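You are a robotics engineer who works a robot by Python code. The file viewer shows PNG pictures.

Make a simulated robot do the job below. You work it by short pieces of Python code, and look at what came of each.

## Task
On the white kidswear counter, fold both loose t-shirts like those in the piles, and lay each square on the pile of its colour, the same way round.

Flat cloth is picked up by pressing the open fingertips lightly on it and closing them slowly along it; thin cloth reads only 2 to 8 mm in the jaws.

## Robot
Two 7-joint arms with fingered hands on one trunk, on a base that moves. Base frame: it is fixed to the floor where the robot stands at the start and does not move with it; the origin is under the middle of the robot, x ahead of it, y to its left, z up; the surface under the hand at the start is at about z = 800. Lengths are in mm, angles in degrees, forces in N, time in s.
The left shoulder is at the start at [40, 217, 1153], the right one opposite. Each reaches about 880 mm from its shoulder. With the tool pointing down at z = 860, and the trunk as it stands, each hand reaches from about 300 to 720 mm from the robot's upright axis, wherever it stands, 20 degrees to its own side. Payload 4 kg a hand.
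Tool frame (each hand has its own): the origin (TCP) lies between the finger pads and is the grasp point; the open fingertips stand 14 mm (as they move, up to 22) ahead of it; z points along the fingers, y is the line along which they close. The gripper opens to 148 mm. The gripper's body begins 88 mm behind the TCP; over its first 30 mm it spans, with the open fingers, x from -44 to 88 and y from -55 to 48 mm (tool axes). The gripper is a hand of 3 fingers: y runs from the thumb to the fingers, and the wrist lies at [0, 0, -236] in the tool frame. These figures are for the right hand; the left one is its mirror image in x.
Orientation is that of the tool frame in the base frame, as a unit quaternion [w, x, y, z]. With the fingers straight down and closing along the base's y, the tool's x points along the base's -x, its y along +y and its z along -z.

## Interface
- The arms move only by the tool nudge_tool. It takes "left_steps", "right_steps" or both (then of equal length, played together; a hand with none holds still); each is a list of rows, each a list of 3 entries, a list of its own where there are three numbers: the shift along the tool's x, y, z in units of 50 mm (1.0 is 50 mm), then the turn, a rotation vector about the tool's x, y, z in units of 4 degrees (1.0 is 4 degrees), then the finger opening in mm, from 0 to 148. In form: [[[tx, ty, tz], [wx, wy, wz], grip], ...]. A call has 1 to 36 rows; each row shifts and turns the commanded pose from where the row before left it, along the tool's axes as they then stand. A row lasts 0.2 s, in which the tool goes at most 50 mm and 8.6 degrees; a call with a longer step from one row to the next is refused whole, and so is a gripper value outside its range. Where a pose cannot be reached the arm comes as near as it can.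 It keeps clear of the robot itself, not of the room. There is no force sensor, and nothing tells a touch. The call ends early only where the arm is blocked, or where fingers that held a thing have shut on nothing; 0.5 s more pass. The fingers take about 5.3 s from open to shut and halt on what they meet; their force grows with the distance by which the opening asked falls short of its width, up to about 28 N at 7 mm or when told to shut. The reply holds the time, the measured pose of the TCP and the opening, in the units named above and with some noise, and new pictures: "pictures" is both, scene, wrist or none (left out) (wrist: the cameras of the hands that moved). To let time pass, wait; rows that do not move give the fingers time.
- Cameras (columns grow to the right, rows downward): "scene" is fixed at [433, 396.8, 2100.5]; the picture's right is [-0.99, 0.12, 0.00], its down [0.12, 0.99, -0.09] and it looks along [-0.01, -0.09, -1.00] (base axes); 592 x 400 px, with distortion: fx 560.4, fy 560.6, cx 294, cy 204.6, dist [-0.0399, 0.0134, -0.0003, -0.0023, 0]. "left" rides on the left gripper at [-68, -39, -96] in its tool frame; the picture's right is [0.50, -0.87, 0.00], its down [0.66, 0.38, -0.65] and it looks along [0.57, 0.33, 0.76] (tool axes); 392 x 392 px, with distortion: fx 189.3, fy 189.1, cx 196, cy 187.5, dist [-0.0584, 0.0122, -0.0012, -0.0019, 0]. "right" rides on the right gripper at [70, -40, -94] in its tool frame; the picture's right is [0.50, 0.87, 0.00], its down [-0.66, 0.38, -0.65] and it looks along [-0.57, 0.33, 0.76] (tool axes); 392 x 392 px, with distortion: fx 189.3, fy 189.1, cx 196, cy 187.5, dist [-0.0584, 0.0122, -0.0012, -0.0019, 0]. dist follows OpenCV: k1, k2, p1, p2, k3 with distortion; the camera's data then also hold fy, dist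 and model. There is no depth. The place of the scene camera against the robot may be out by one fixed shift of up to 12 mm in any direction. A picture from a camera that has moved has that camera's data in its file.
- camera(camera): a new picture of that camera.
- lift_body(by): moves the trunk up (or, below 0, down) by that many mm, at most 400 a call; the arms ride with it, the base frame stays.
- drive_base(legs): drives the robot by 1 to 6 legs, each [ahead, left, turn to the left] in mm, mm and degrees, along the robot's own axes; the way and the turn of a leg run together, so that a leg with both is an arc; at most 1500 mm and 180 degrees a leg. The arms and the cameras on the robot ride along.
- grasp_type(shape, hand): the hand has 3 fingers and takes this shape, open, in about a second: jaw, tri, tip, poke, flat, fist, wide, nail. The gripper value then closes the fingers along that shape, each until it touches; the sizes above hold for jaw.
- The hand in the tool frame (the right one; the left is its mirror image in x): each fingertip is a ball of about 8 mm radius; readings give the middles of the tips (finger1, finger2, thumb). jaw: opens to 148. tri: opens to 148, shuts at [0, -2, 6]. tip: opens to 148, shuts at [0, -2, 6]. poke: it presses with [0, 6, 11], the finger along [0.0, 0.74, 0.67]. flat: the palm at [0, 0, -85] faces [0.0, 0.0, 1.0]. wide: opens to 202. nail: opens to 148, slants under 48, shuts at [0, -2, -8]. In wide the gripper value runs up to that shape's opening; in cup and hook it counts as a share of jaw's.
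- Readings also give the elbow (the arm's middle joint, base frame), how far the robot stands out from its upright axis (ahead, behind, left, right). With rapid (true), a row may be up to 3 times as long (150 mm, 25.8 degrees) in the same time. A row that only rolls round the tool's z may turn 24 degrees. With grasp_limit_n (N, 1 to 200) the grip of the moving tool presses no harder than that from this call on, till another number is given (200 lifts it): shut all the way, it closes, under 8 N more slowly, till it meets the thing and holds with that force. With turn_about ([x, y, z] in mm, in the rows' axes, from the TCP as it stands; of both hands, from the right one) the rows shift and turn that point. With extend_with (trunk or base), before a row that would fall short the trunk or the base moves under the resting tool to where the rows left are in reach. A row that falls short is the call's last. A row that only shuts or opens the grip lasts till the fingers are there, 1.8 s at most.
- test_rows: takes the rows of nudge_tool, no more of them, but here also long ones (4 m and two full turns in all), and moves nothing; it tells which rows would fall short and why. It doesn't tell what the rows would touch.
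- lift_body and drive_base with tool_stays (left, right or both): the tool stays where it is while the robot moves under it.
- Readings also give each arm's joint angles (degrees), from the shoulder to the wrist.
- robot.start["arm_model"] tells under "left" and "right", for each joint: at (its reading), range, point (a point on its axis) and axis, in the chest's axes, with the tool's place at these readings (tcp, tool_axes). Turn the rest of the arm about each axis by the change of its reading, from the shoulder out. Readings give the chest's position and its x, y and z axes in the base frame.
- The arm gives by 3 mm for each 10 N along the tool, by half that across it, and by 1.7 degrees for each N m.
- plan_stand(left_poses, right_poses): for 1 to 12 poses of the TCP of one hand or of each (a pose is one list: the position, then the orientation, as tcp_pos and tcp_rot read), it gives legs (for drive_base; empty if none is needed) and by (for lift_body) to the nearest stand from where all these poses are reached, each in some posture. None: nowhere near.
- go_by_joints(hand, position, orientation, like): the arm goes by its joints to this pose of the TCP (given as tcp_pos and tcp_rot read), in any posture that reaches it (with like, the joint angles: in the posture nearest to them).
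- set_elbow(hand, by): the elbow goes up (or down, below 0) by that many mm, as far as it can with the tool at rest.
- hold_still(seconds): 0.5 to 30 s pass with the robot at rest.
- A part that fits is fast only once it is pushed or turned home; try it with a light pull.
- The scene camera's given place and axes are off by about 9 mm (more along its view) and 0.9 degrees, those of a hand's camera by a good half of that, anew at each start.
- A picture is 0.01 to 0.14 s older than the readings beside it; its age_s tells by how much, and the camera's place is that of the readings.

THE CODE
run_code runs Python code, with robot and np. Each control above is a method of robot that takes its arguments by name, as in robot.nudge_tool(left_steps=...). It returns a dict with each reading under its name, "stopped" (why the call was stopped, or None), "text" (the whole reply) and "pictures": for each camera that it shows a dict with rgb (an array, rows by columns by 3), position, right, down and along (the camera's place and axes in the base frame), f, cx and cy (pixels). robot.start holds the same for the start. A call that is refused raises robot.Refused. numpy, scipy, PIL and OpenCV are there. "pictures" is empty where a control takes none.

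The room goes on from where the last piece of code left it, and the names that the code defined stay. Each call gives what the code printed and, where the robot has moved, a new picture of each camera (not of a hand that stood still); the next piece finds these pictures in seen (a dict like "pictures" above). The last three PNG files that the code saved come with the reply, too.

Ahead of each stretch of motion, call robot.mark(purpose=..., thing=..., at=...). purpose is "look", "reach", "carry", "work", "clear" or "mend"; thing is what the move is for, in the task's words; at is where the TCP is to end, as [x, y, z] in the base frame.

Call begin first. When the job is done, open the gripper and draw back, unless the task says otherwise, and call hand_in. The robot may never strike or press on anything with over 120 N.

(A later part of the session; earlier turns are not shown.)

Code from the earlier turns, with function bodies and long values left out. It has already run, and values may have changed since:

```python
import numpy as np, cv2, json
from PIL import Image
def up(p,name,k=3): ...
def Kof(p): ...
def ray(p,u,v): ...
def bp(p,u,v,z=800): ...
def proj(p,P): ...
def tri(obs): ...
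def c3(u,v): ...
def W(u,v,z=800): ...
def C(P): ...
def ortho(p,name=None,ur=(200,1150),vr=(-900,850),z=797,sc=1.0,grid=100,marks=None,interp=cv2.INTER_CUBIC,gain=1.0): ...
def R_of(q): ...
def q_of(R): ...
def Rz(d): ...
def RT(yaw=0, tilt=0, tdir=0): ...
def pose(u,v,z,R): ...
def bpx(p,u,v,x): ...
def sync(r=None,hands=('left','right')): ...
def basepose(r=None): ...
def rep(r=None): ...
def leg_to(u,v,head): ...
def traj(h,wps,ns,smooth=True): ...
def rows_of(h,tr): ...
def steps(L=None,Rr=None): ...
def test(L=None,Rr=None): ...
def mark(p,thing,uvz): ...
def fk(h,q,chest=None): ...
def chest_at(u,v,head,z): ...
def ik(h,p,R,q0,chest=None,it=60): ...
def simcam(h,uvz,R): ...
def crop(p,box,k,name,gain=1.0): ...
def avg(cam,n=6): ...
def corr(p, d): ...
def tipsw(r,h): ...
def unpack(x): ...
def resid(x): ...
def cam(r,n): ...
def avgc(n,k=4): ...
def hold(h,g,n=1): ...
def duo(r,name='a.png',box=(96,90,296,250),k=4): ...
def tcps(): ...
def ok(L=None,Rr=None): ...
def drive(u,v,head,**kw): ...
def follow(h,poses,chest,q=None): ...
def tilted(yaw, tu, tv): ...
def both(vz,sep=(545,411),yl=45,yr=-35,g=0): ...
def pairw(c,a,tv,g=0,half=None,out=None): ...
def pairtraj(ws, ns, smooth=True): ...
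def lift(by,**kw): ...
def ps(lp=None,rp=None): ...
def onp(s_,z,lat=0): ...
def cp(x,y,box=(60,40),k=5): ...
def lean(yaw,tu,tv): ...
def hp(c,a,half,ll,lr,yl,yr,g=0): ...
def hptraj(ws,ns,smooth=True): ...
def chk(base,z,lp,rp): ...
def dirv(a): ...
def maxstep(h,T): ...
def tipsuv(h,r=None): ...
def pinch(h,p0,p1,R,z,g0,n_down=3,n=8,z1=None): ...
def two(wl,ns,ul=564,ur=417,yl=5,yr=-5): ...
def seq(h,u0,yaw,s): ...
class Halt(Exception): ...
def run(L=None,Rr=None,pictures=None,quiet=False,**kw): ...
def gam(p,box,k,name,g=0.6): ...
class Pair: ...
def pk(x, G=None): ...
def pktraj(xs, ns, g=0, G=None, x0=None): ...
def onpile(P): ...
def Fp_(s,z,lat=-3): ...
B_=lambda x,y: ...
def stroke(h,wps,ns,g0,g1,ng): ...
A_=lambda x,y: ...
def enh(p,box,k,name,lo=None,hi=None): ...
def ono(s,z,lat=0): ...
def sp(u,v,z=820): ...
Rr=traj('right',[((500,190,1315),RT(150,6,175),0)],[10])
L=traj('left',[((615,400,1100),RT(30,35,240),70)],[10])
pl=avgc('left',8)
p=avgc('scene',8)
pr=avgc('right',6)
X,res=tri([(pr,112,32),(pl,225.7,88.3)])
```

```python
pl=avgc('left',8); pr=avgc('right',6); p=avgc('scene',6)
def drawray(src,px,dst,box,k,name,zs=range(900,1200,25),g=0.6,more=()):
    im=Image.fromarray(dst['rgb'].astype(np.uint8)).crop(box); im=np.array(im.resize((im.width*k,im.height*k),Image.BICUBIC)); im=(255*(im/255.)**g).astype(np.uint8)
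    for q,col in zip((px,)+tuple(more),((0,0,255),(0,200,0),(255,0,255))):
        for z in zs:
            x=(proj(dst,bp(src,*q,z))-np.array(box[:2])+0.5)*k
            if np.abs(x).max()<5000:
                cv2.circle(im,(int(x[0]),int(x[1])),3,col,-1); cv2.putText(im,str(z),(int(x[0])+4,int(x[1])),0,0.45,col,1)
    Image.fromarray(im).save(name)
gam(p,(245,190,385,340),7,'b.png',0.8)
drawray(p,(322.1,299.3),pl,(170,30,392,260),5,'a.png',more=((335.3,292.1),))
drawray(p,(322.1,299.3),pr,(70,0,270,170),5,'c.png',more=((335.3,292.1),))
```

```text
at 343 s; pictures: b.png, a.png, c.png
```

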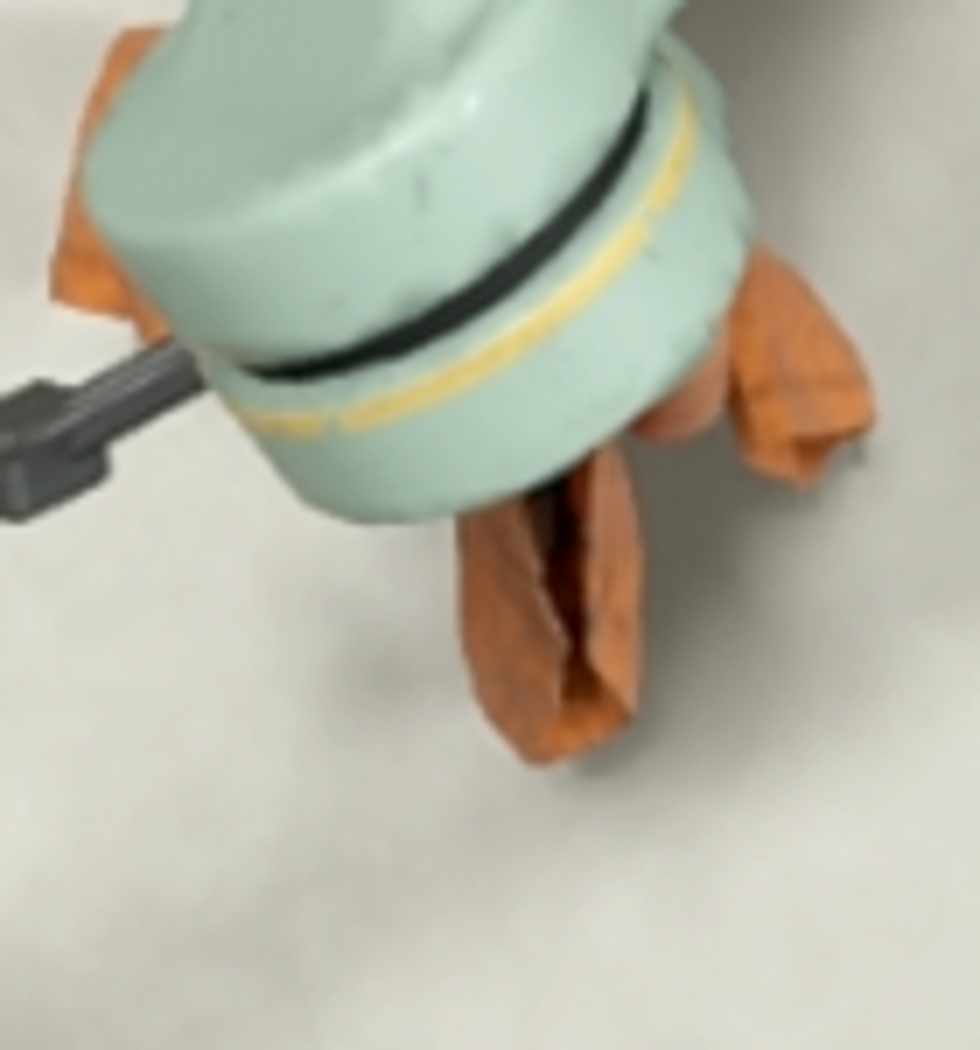

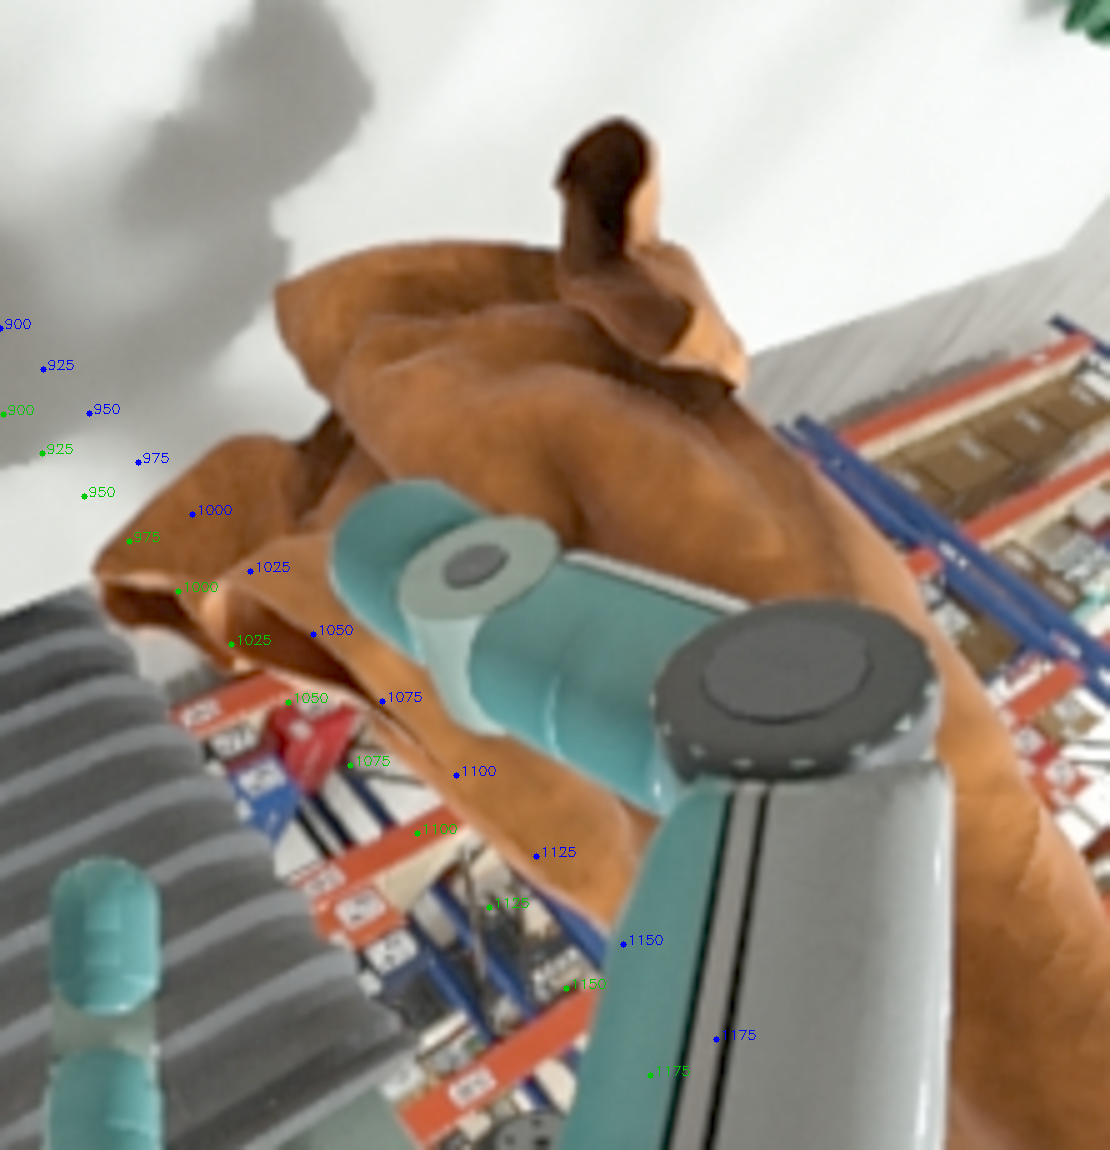

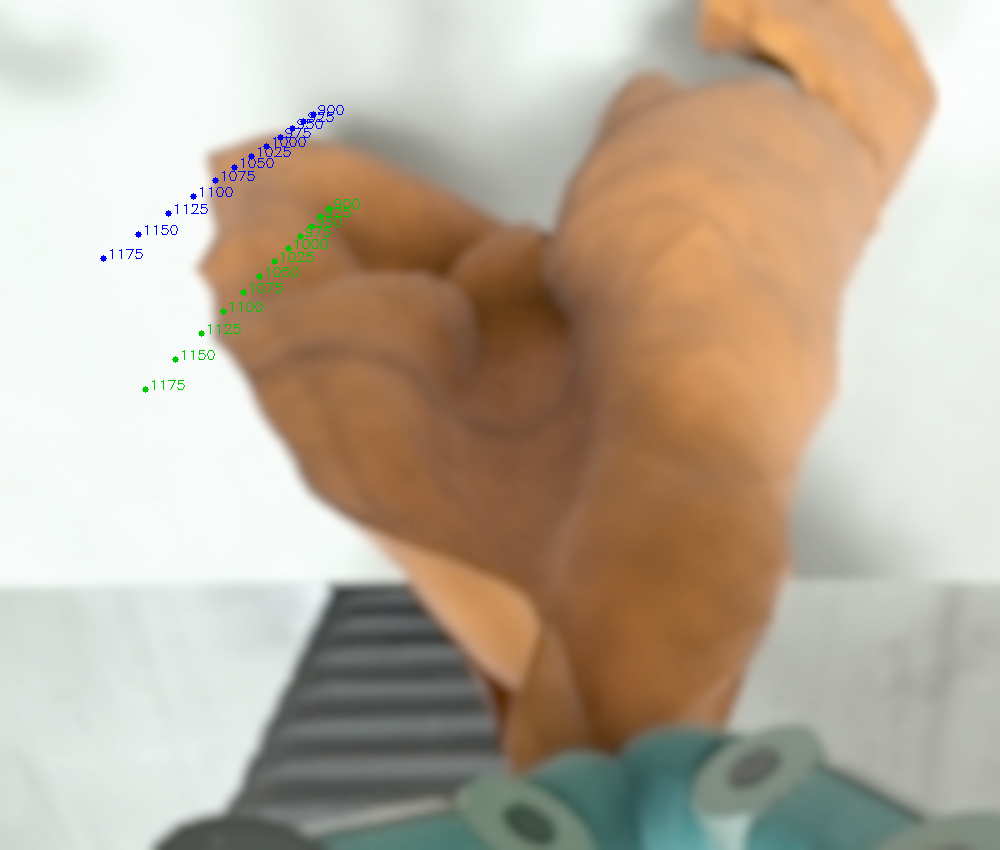

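```python
RL=RT(40,40,250)
L=traj('left',[((545,343,1085),RL,70),((526,294,1031),RL,70)],[5,5])
print(ok(L,None))
r=run(L,None,pictures='both')
pl=avgc('left',4); gam(pl,(70,60,330,280),5,'a.png',0.65)
p=avgc('scene',4); gam(p,(265,220,385,350),7,'b.png',0.8)
```

```text
OK
t 345.4 stopped None base [ 22.6 312.2   0.6] chest z 1251.3
  left uvz [ 526.1  293.7 1029.9] err [ 0.1 -0.3 -1.1] ang 0.3 open 69.2 tipz [ 989.4 1030.8 1030.3] q [82, 24, -84, 84, -88, 80, -20] elb [ 403.  658. 1210.]
  right uvz [ 501.   190.1 1314.5] err [ 1.   0.1 -0.5] ang 0.3 open 0.0 tipz [1298.2 1299.5 1301.7] q [135, 21, -112, 75, -90, 127, -55] elb [ 323.   -2. 1493.]
at 348 s; pictures: scene, left, a.png, b.png
```

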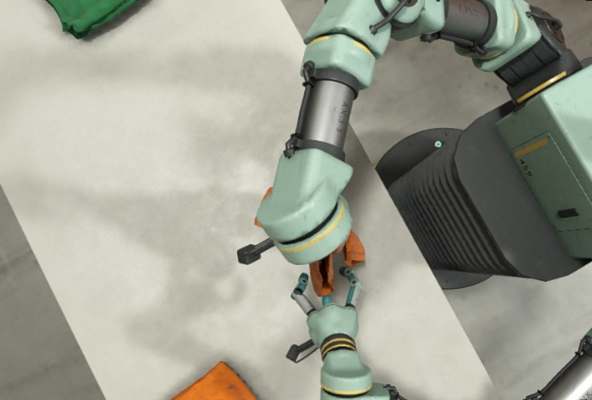

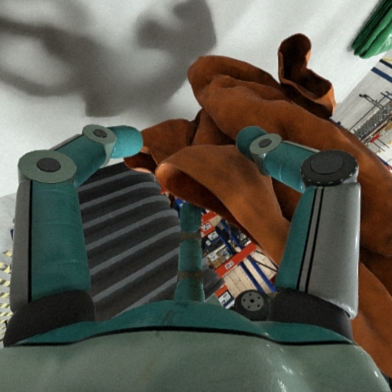

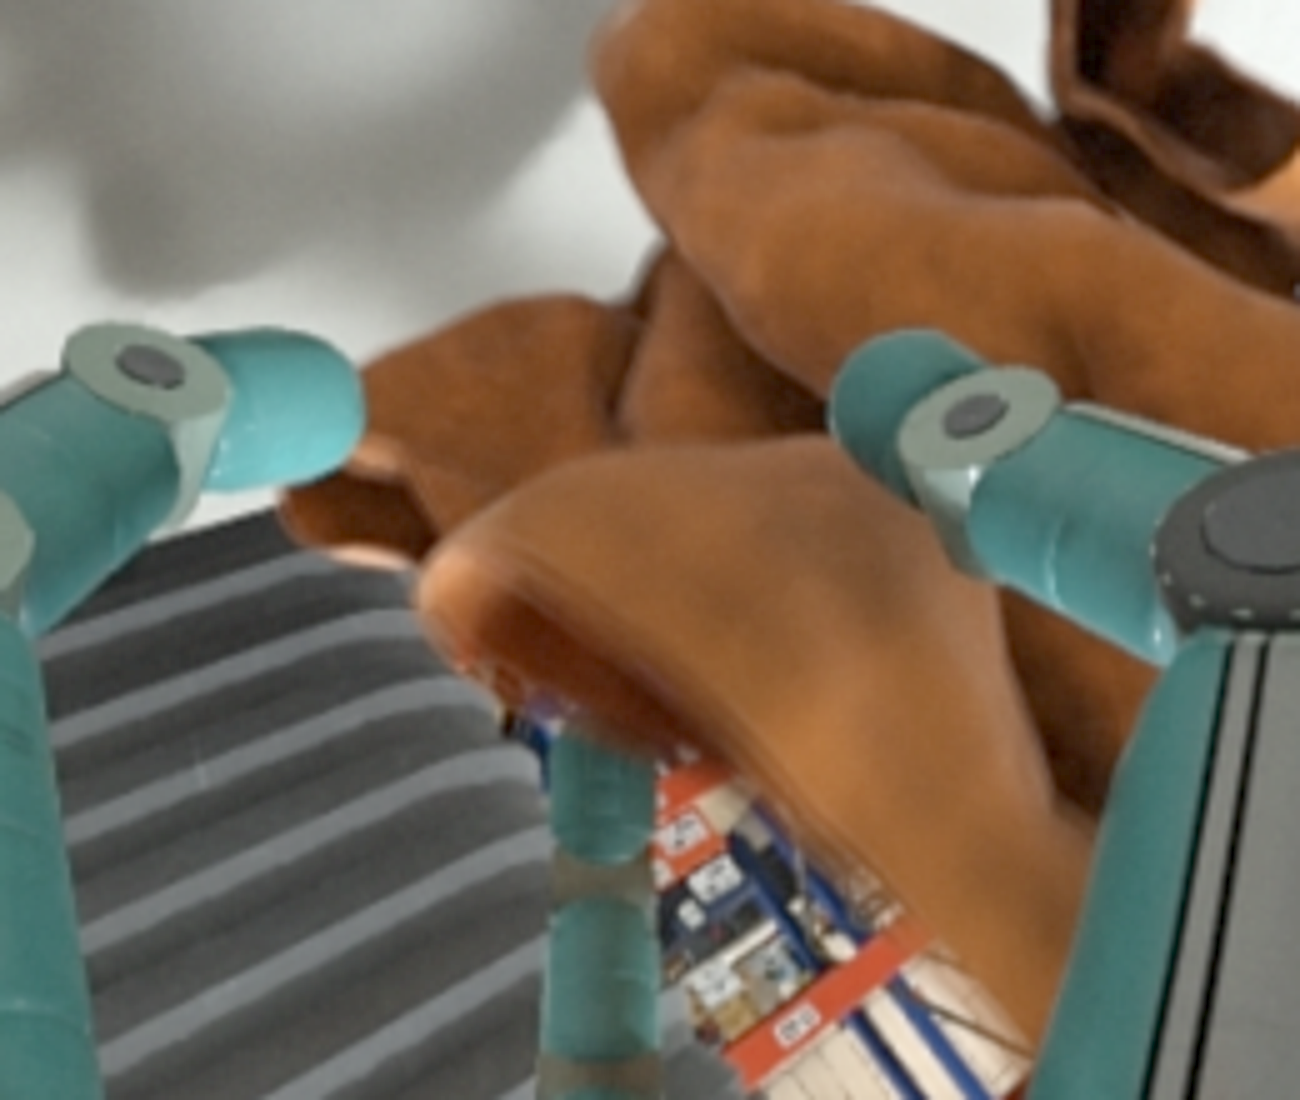

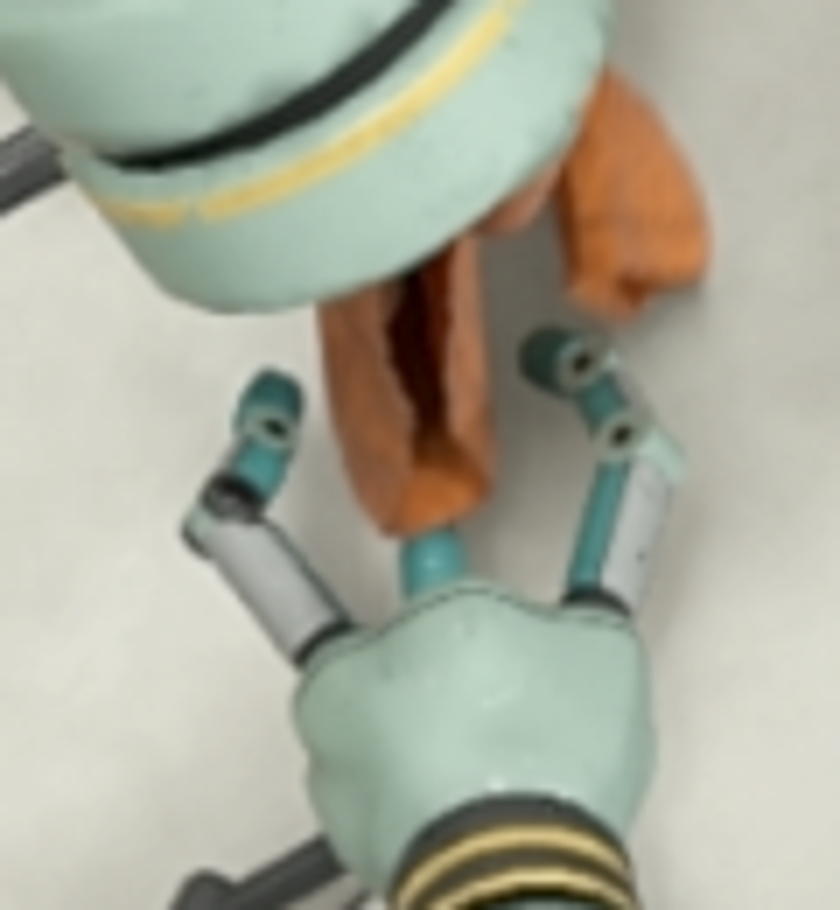

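```python
r=run(hold('left',0,1),None,quiet=True)
if r['left_opening']>25: r=run(hold('left',0,1),None,quiet=True)
r=run(hold('left',0,2),None,pictures='wrist')
duo(r,'a.png',box=(96,70,296,250),k=5)
```

```text
t 352.3 stopped None base [ 22.6 312.2   0.6] chest z 1251.3
  left uvz [ 527.4  294.2 1030.3] err [ 1.4  0.2 -0.7] ang 0.1 open 0.0 tipz [1009.1 1017.4 1018.6] q [82, 24, -84, 84, -88, 80, -20] elb [ 404.  658. 1210.]
  right uvz [ 500.9  190.2 1314.5] err [ 0.9  0.2 -0.5] ang 0.3 open 0.0 tipz [1298.2 1299.5 1301.7] q [135, 21, -112, 75, -90, 127, -55] elb [ 323.   -2. 1493.]
at 352 s; pictures: scene, left, a.png
```

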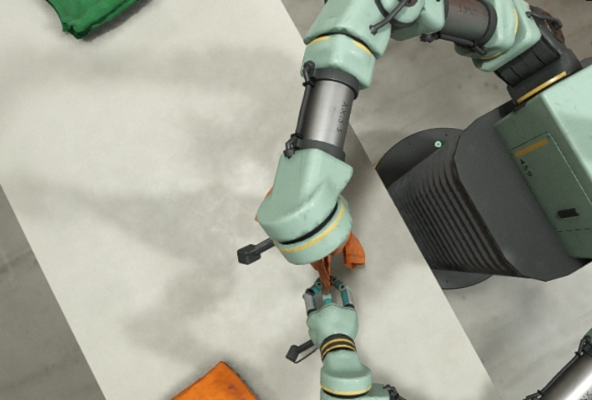

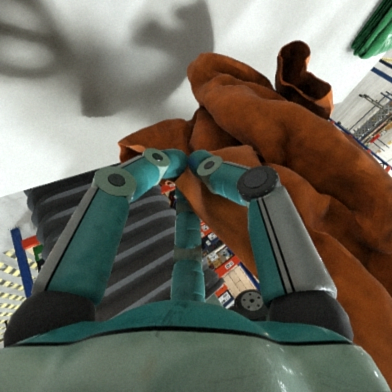

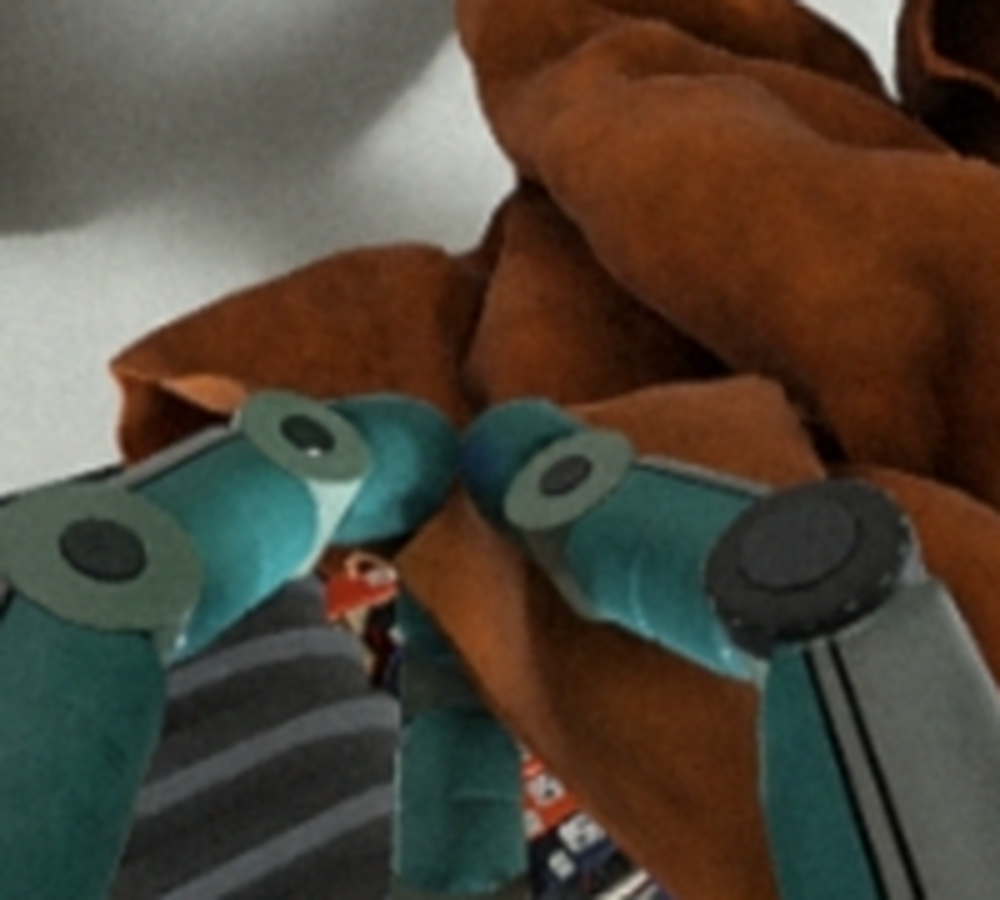

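```python
mark('work','orange t-shirt',(640,385,1290))
L=traj('left',[((575,385,1135),RT(32,18,250),0),((635,390,1285),RT(13,8,20),0)],[6,7])
Rr=traj('right',[((480,180,1302),RT(138,0,0),0),((452,172,1285),RT(123,8,40),0)],[6,7])
print(ok(L,Rr),maxstep('left',L),[round(np.linalg.norm(a[0]-b[0])) for a,b in zip(L,Rr)])
if ok(L,Rr)=='OK':
    r=run(L,Rr,pictures='both')
    pl=avgc('left',4); gam(pl,(60,0,392,260),4,'a.png',0.7)
    p=avgc('scene',4); gam(p,(200,150,430,400),5,'b.png',0.8)
    pr=avgc('right',4); gam(pr,(0,0,332,260),4,'c.png',0.7)
```

```text
OK (np.float64(28.0), np.float64(4.4)) [297, 294, 291, 289, 286, 281, 275, 271, 269, 269, 272, 277, 285]
t 356.3 stopped None base [ 22.6 312.2   0.6] chest z 1251.3
  left uvz [ 636.2  389.4 1283.7] err [ 1.2 -0.6 -1.3] ang 0.3 open 0.0 tipz [1268.5 1266.2 1268.6] q [124, 2, -111, 43, -101, 121, -82] elb [ 373.  525. 1445.]
  right uvz [ 452.7  172.2 1285.2] err [0.7 0.2 0.2] ang 0.2 open 0.0 tipz [1268.7 1268.9 1273. ] q [134, 37, -101, 104, -91, 110, -1] elb [ 294.  -92. 1466.]
at 357 s; pictures: scene, right, left, a.png, b.png, c.png
```

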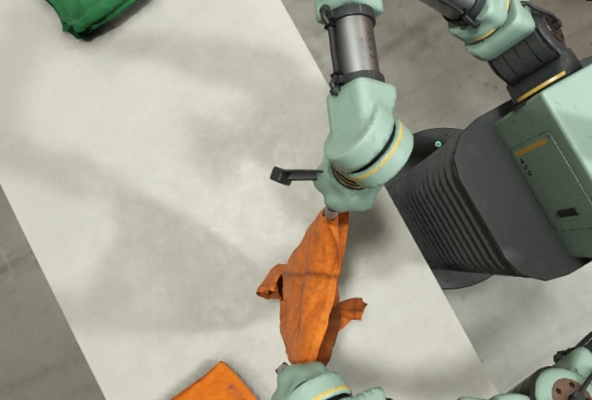

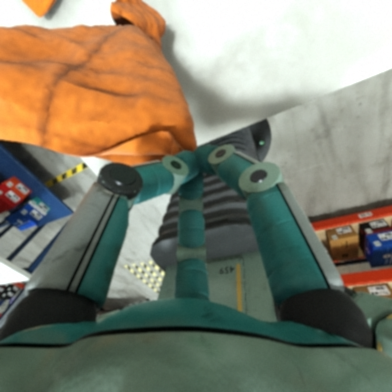

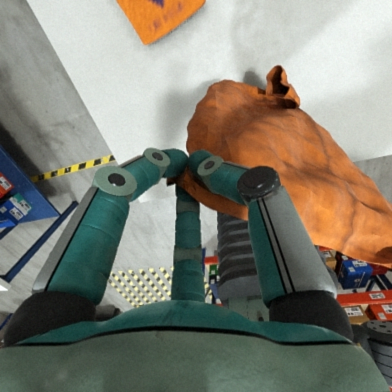

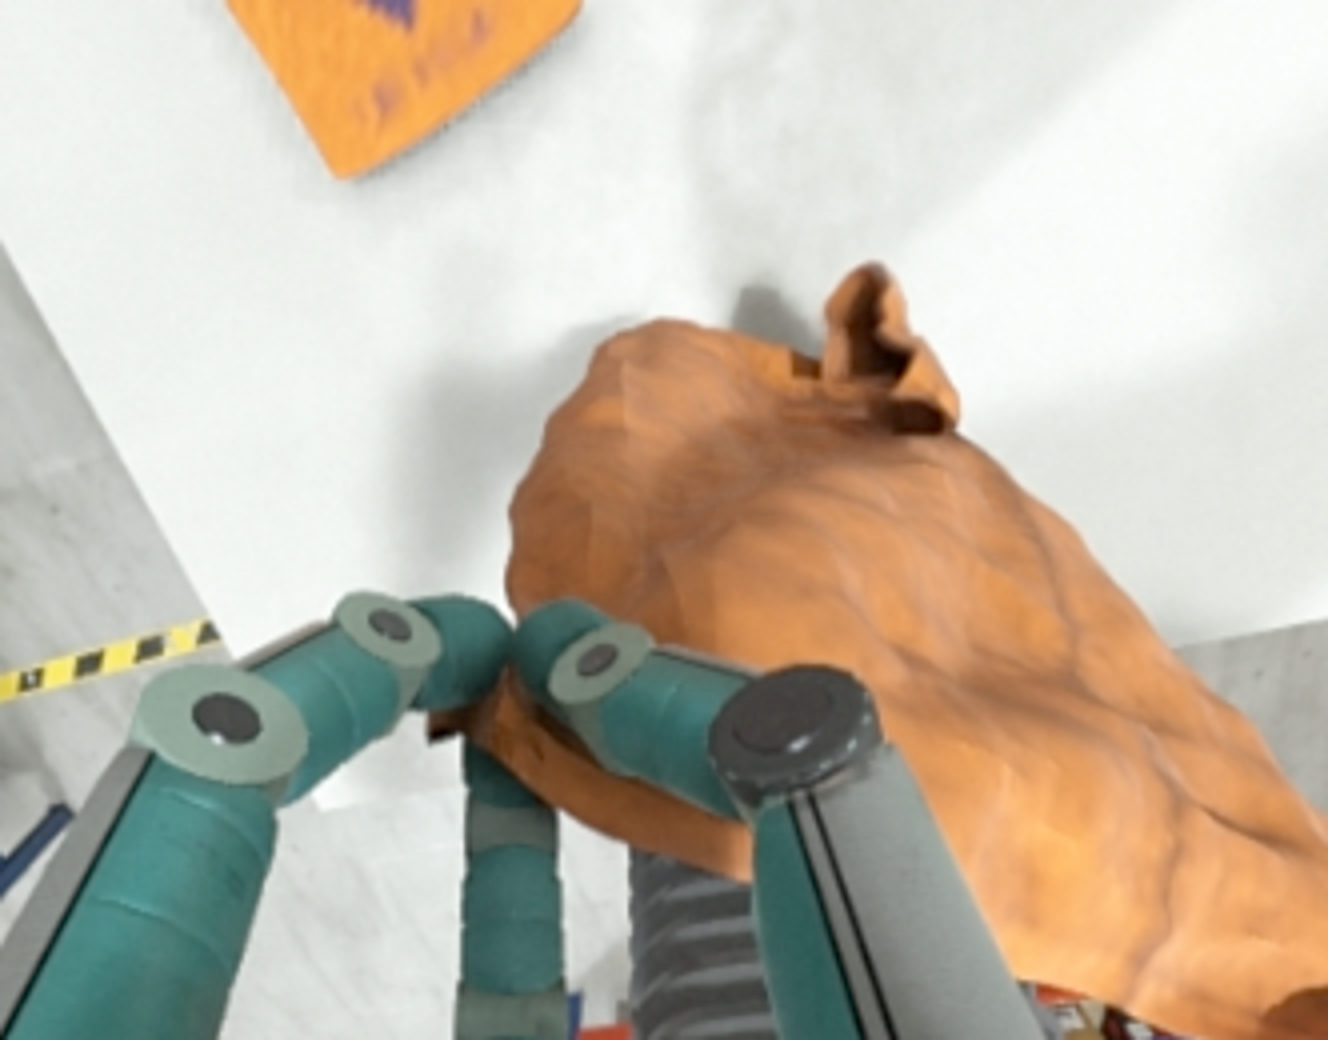

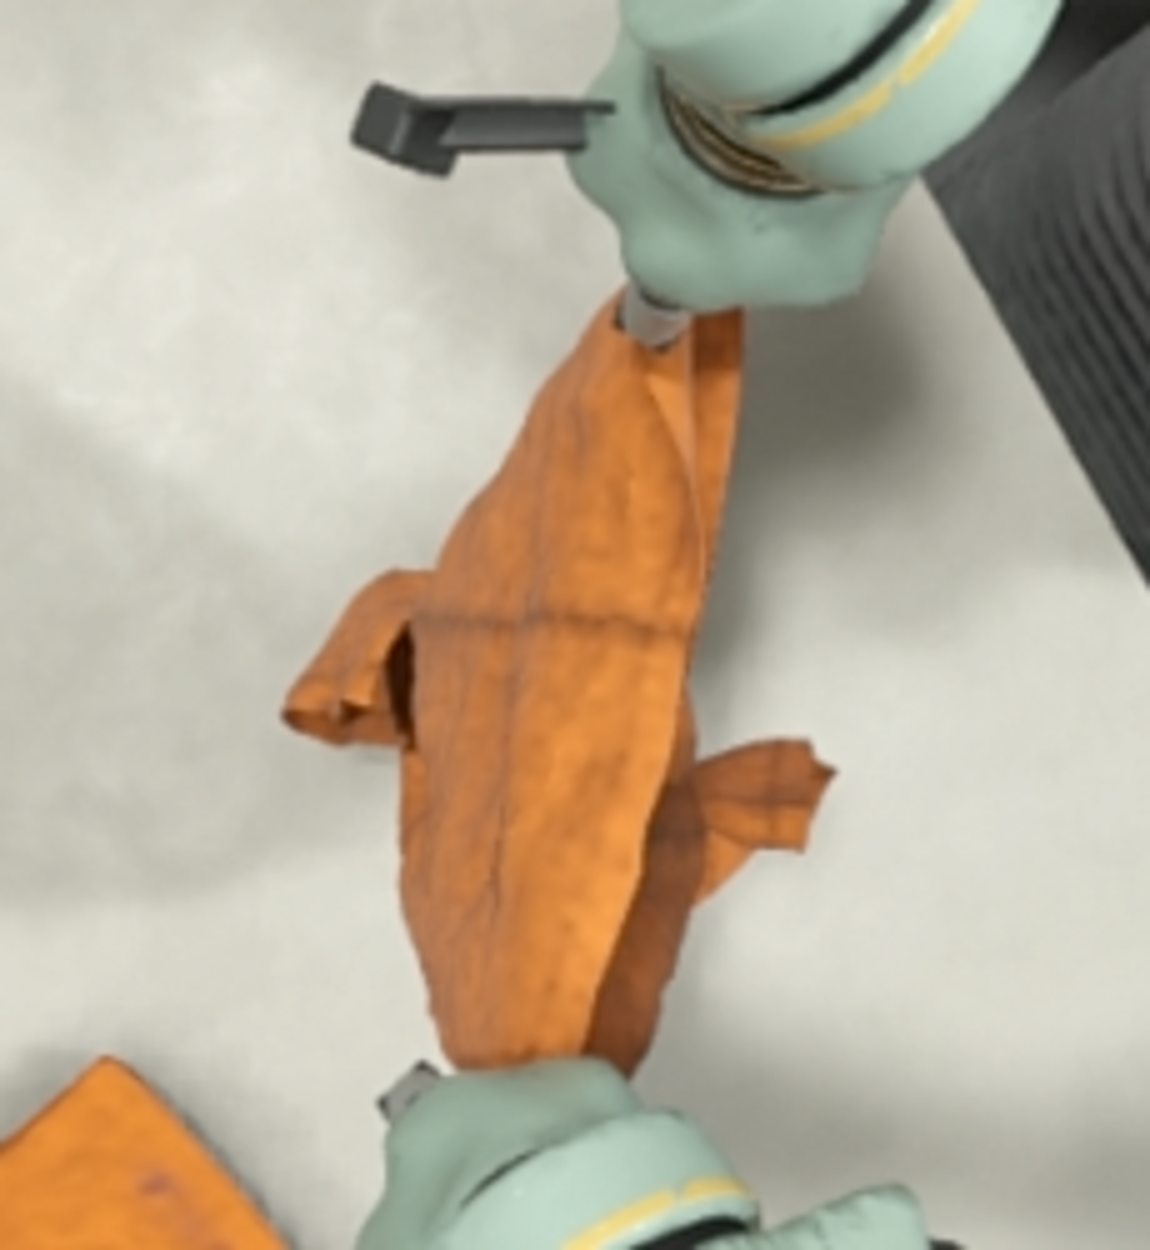

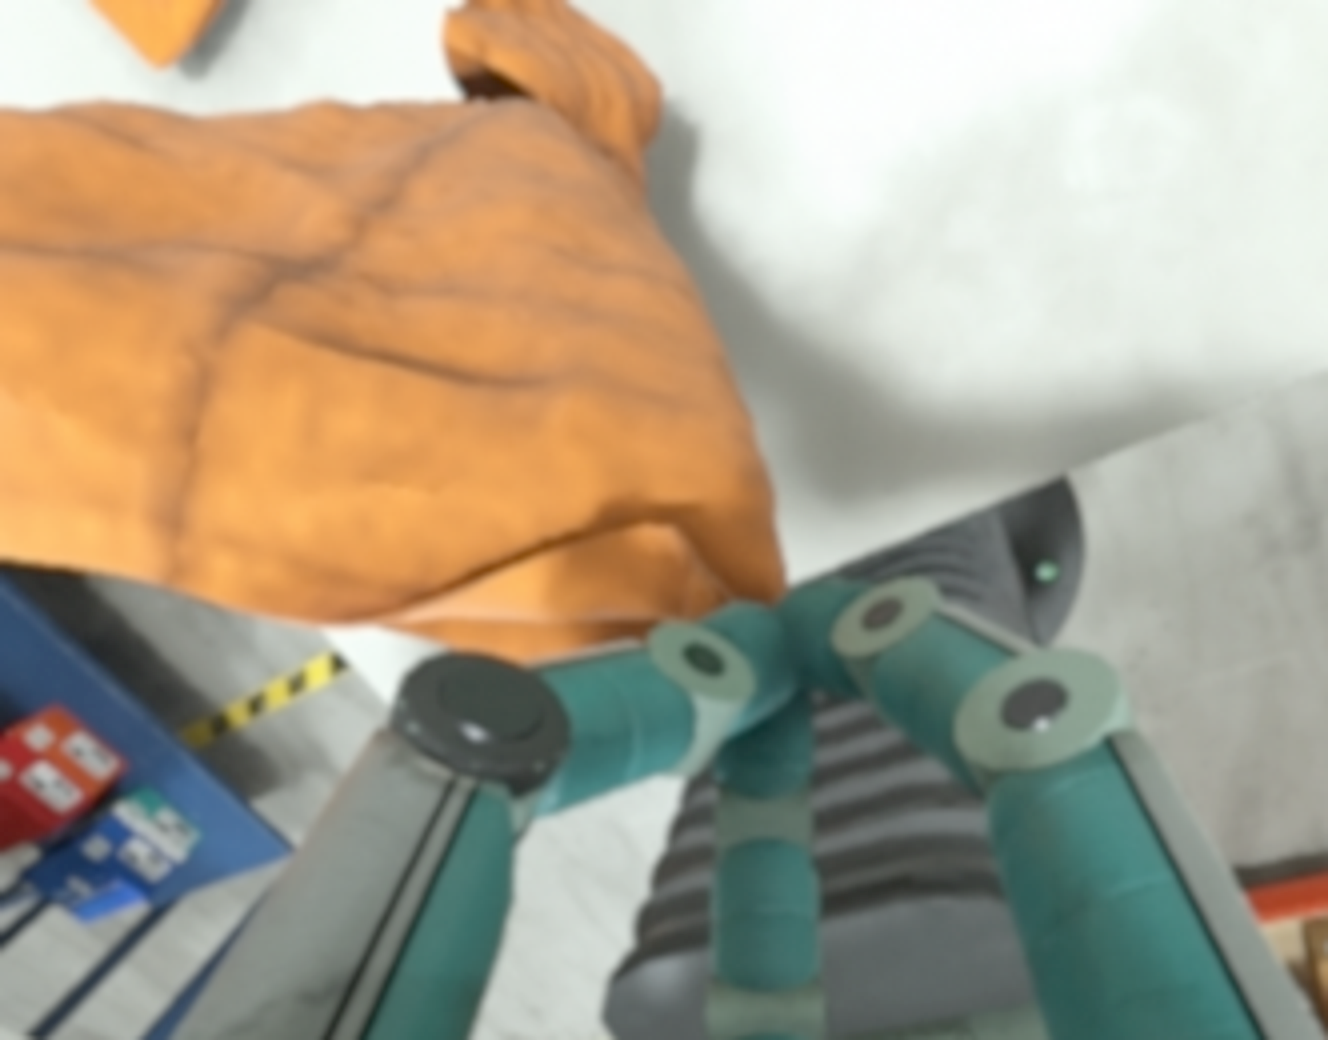

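```python
mark('work','orange t-shirt',(588,-250,822))
L=traj('left',[((570,405,1275),RT(42,4,20),0),((505,385,1262),RT(69,0,0),0),((503,300,1215),RT(69,0,0),0),((502,150,1130),tilted(69,4,0),0)],[5,5,4,6])
Rr=traj('right',[((520,150,1275),RT(152,8,60),0),((585,160,1262),RT(179,8,75),0),((587,105,1175),RT(179,12,85),0),((588,-10,1035),RT(179,18,90),0)],[5,5,4,6])
print(ok(L,Rr),maxstep('left',L),maxstep('right',Rr),[round(np.linalg.norm(a[0]-b[0])) for a,b in zip(L,Rr)])
if ok(L,Rr)=='OK':
    r=run(L[:10],Rr[:10],pictures='both')
    pl=avgc('left',3); gam(pl,(0,0,392,260),3,'a.png',0.7)
    p=avgc('scene',3); gam(p,(200,150,430,400),4,'b.png',0.8)
    pr=avgc('right',3); gam(pr,(0,0,392,260),3,'c.png',0.7)
```

```text
OK (np.float64(30.9), np.float64(5.9)) (np.float64(32.6), np.float64(5.8)) [279, 274, 269, 265, 260, 254, 248, 245, 243, 239, 233, 226, 221, 216, 212, 209, 207, 206, 205, 205]
t 359.6 stopped None base [ 22.6 312.2   0.6] chest z 1251.3
  left uvz [ 505.3  385.8 1260.7] err [ 0.3  0.8 -1.3] ang 0.2 open 0.0 tipz [1244.3 1243.9 1245.5] q [125, 18, -98, 84, -98, 119, 3] elb [ 357.  623. 1451.]
  right uvz [ 585.9  160.4 1262.1] err [0.9 0.4 0.1] ang 0.3 open 0.0 tipz [1245.4 1245.4 1249.9] q [125, 26, -109, 71, -92, 112, -83] elb [ 350.  -34. 1441.]
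at 361 s; pictures: scene, right, left, a.png, b.png, c.png
```

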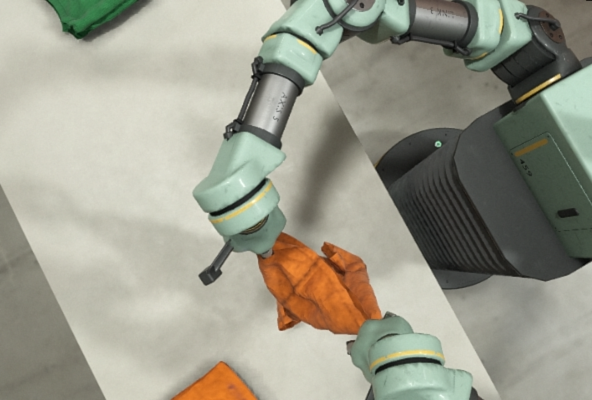

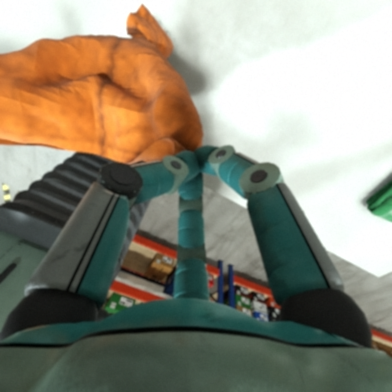

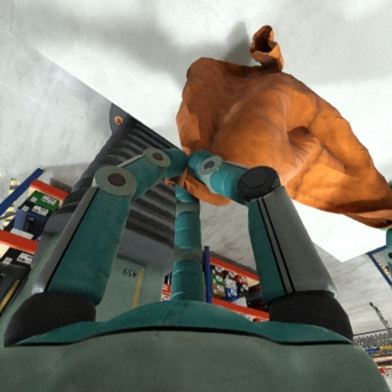

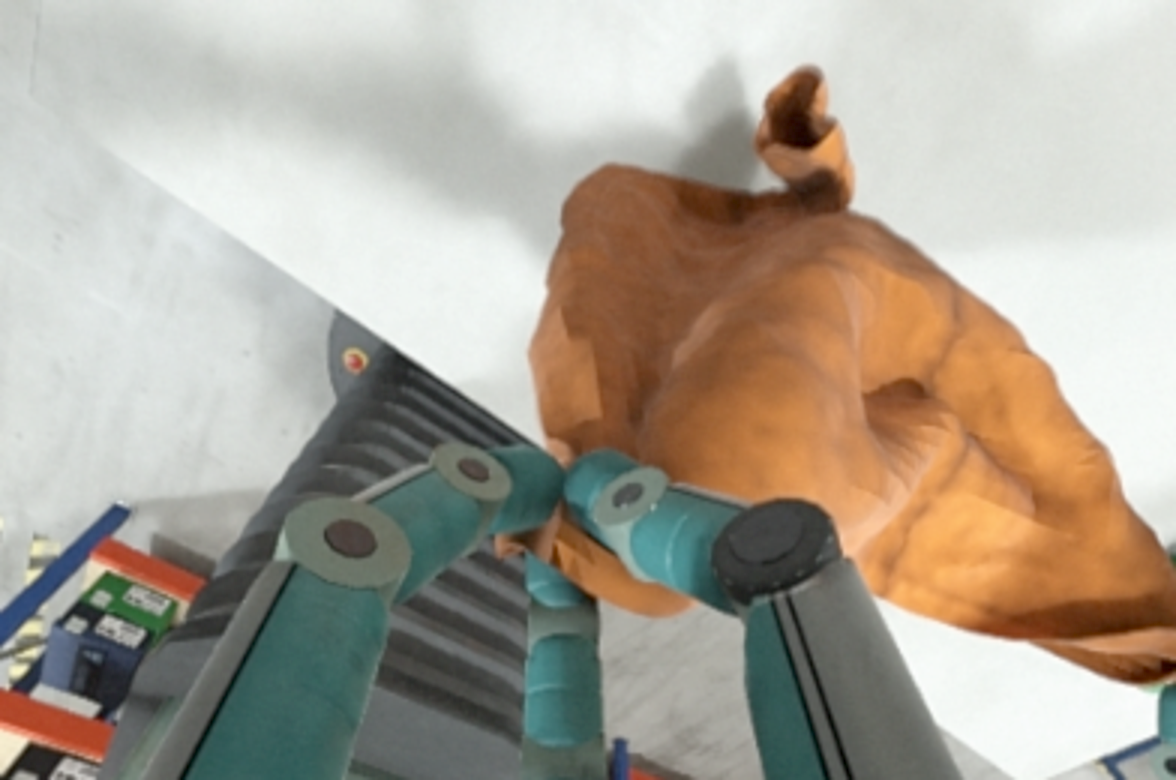

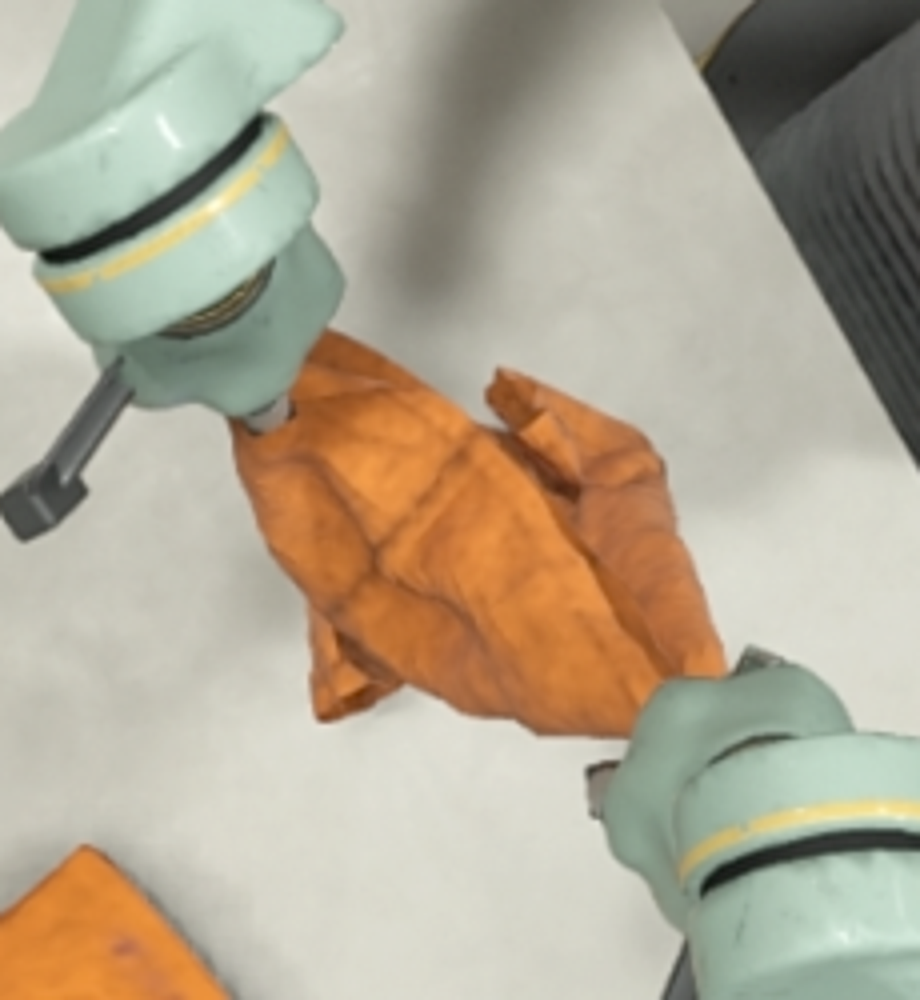

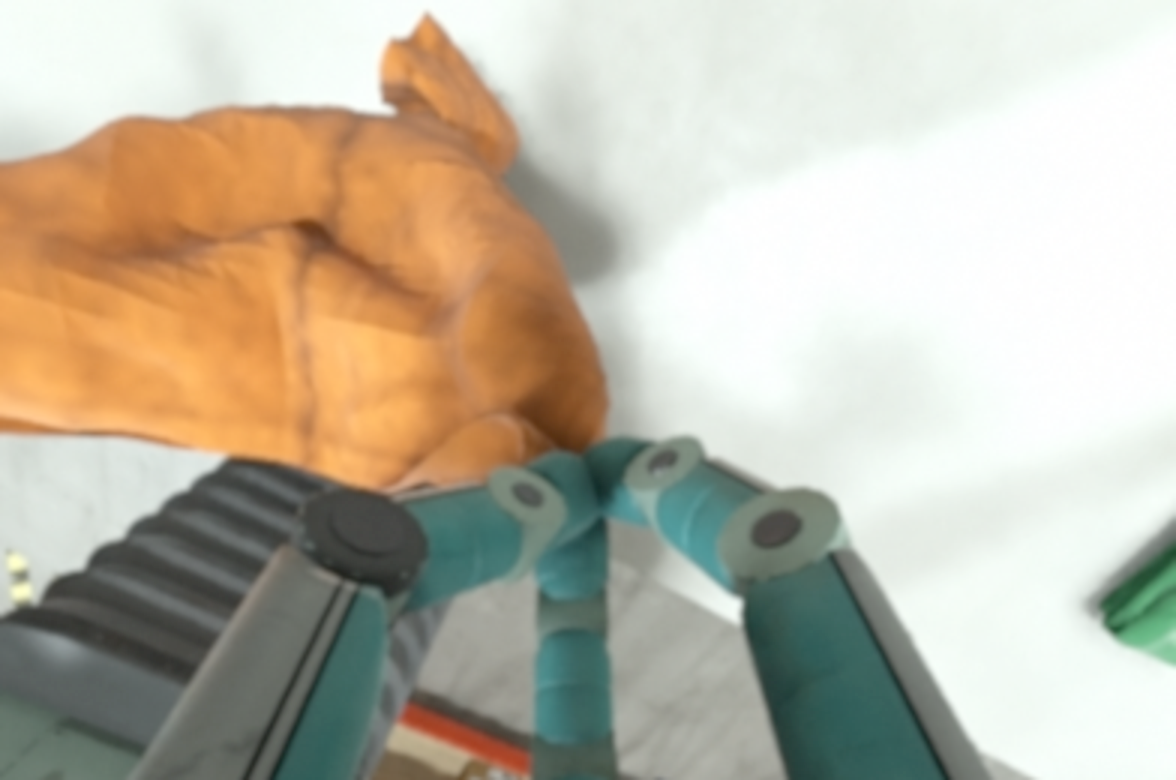

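```python
r=run(L[10:],Rr[10:],pictures='both')
pl=avgc('left',3); gam(pl,(0,0,392,260),3,'a.png',0.7)
ortho(avgc('scene',6),'b.png',ur=(280,820),vr=(-150,480),z=810,sc=2,grid=50,gain=1.15,marks=tcps())
pr=avgc('right',3); gam(pr,(0,0,392,260),3,'c.png',0.7)
```

```text
t 363.6 stopped None base [ 22.6 312.2   0.6] chest z 1250.4
  left uvz [ 502.7  150.3 1128.2] err [ 0.7  0.3 -1.8] ang 0.2 open 0.0 tipz [1111.7 1110.9 1113.5] q [109, -14, -96, 65, -106, 106, 23] elb [ 390.  417. 1363.]
  right uvz [ 588.6   -8.4 1034.3] err [ 0.6  1.6 -0.7] ang 0.1 open 0.0 tipz [1016.8 1017.6 1022.9] q [101, 51, -108, 76, -91, 91, -95] elb [ 317. -163. 1291.]
at 365 s; pictures: scene, right, left, a.png, b.png, c.png
```

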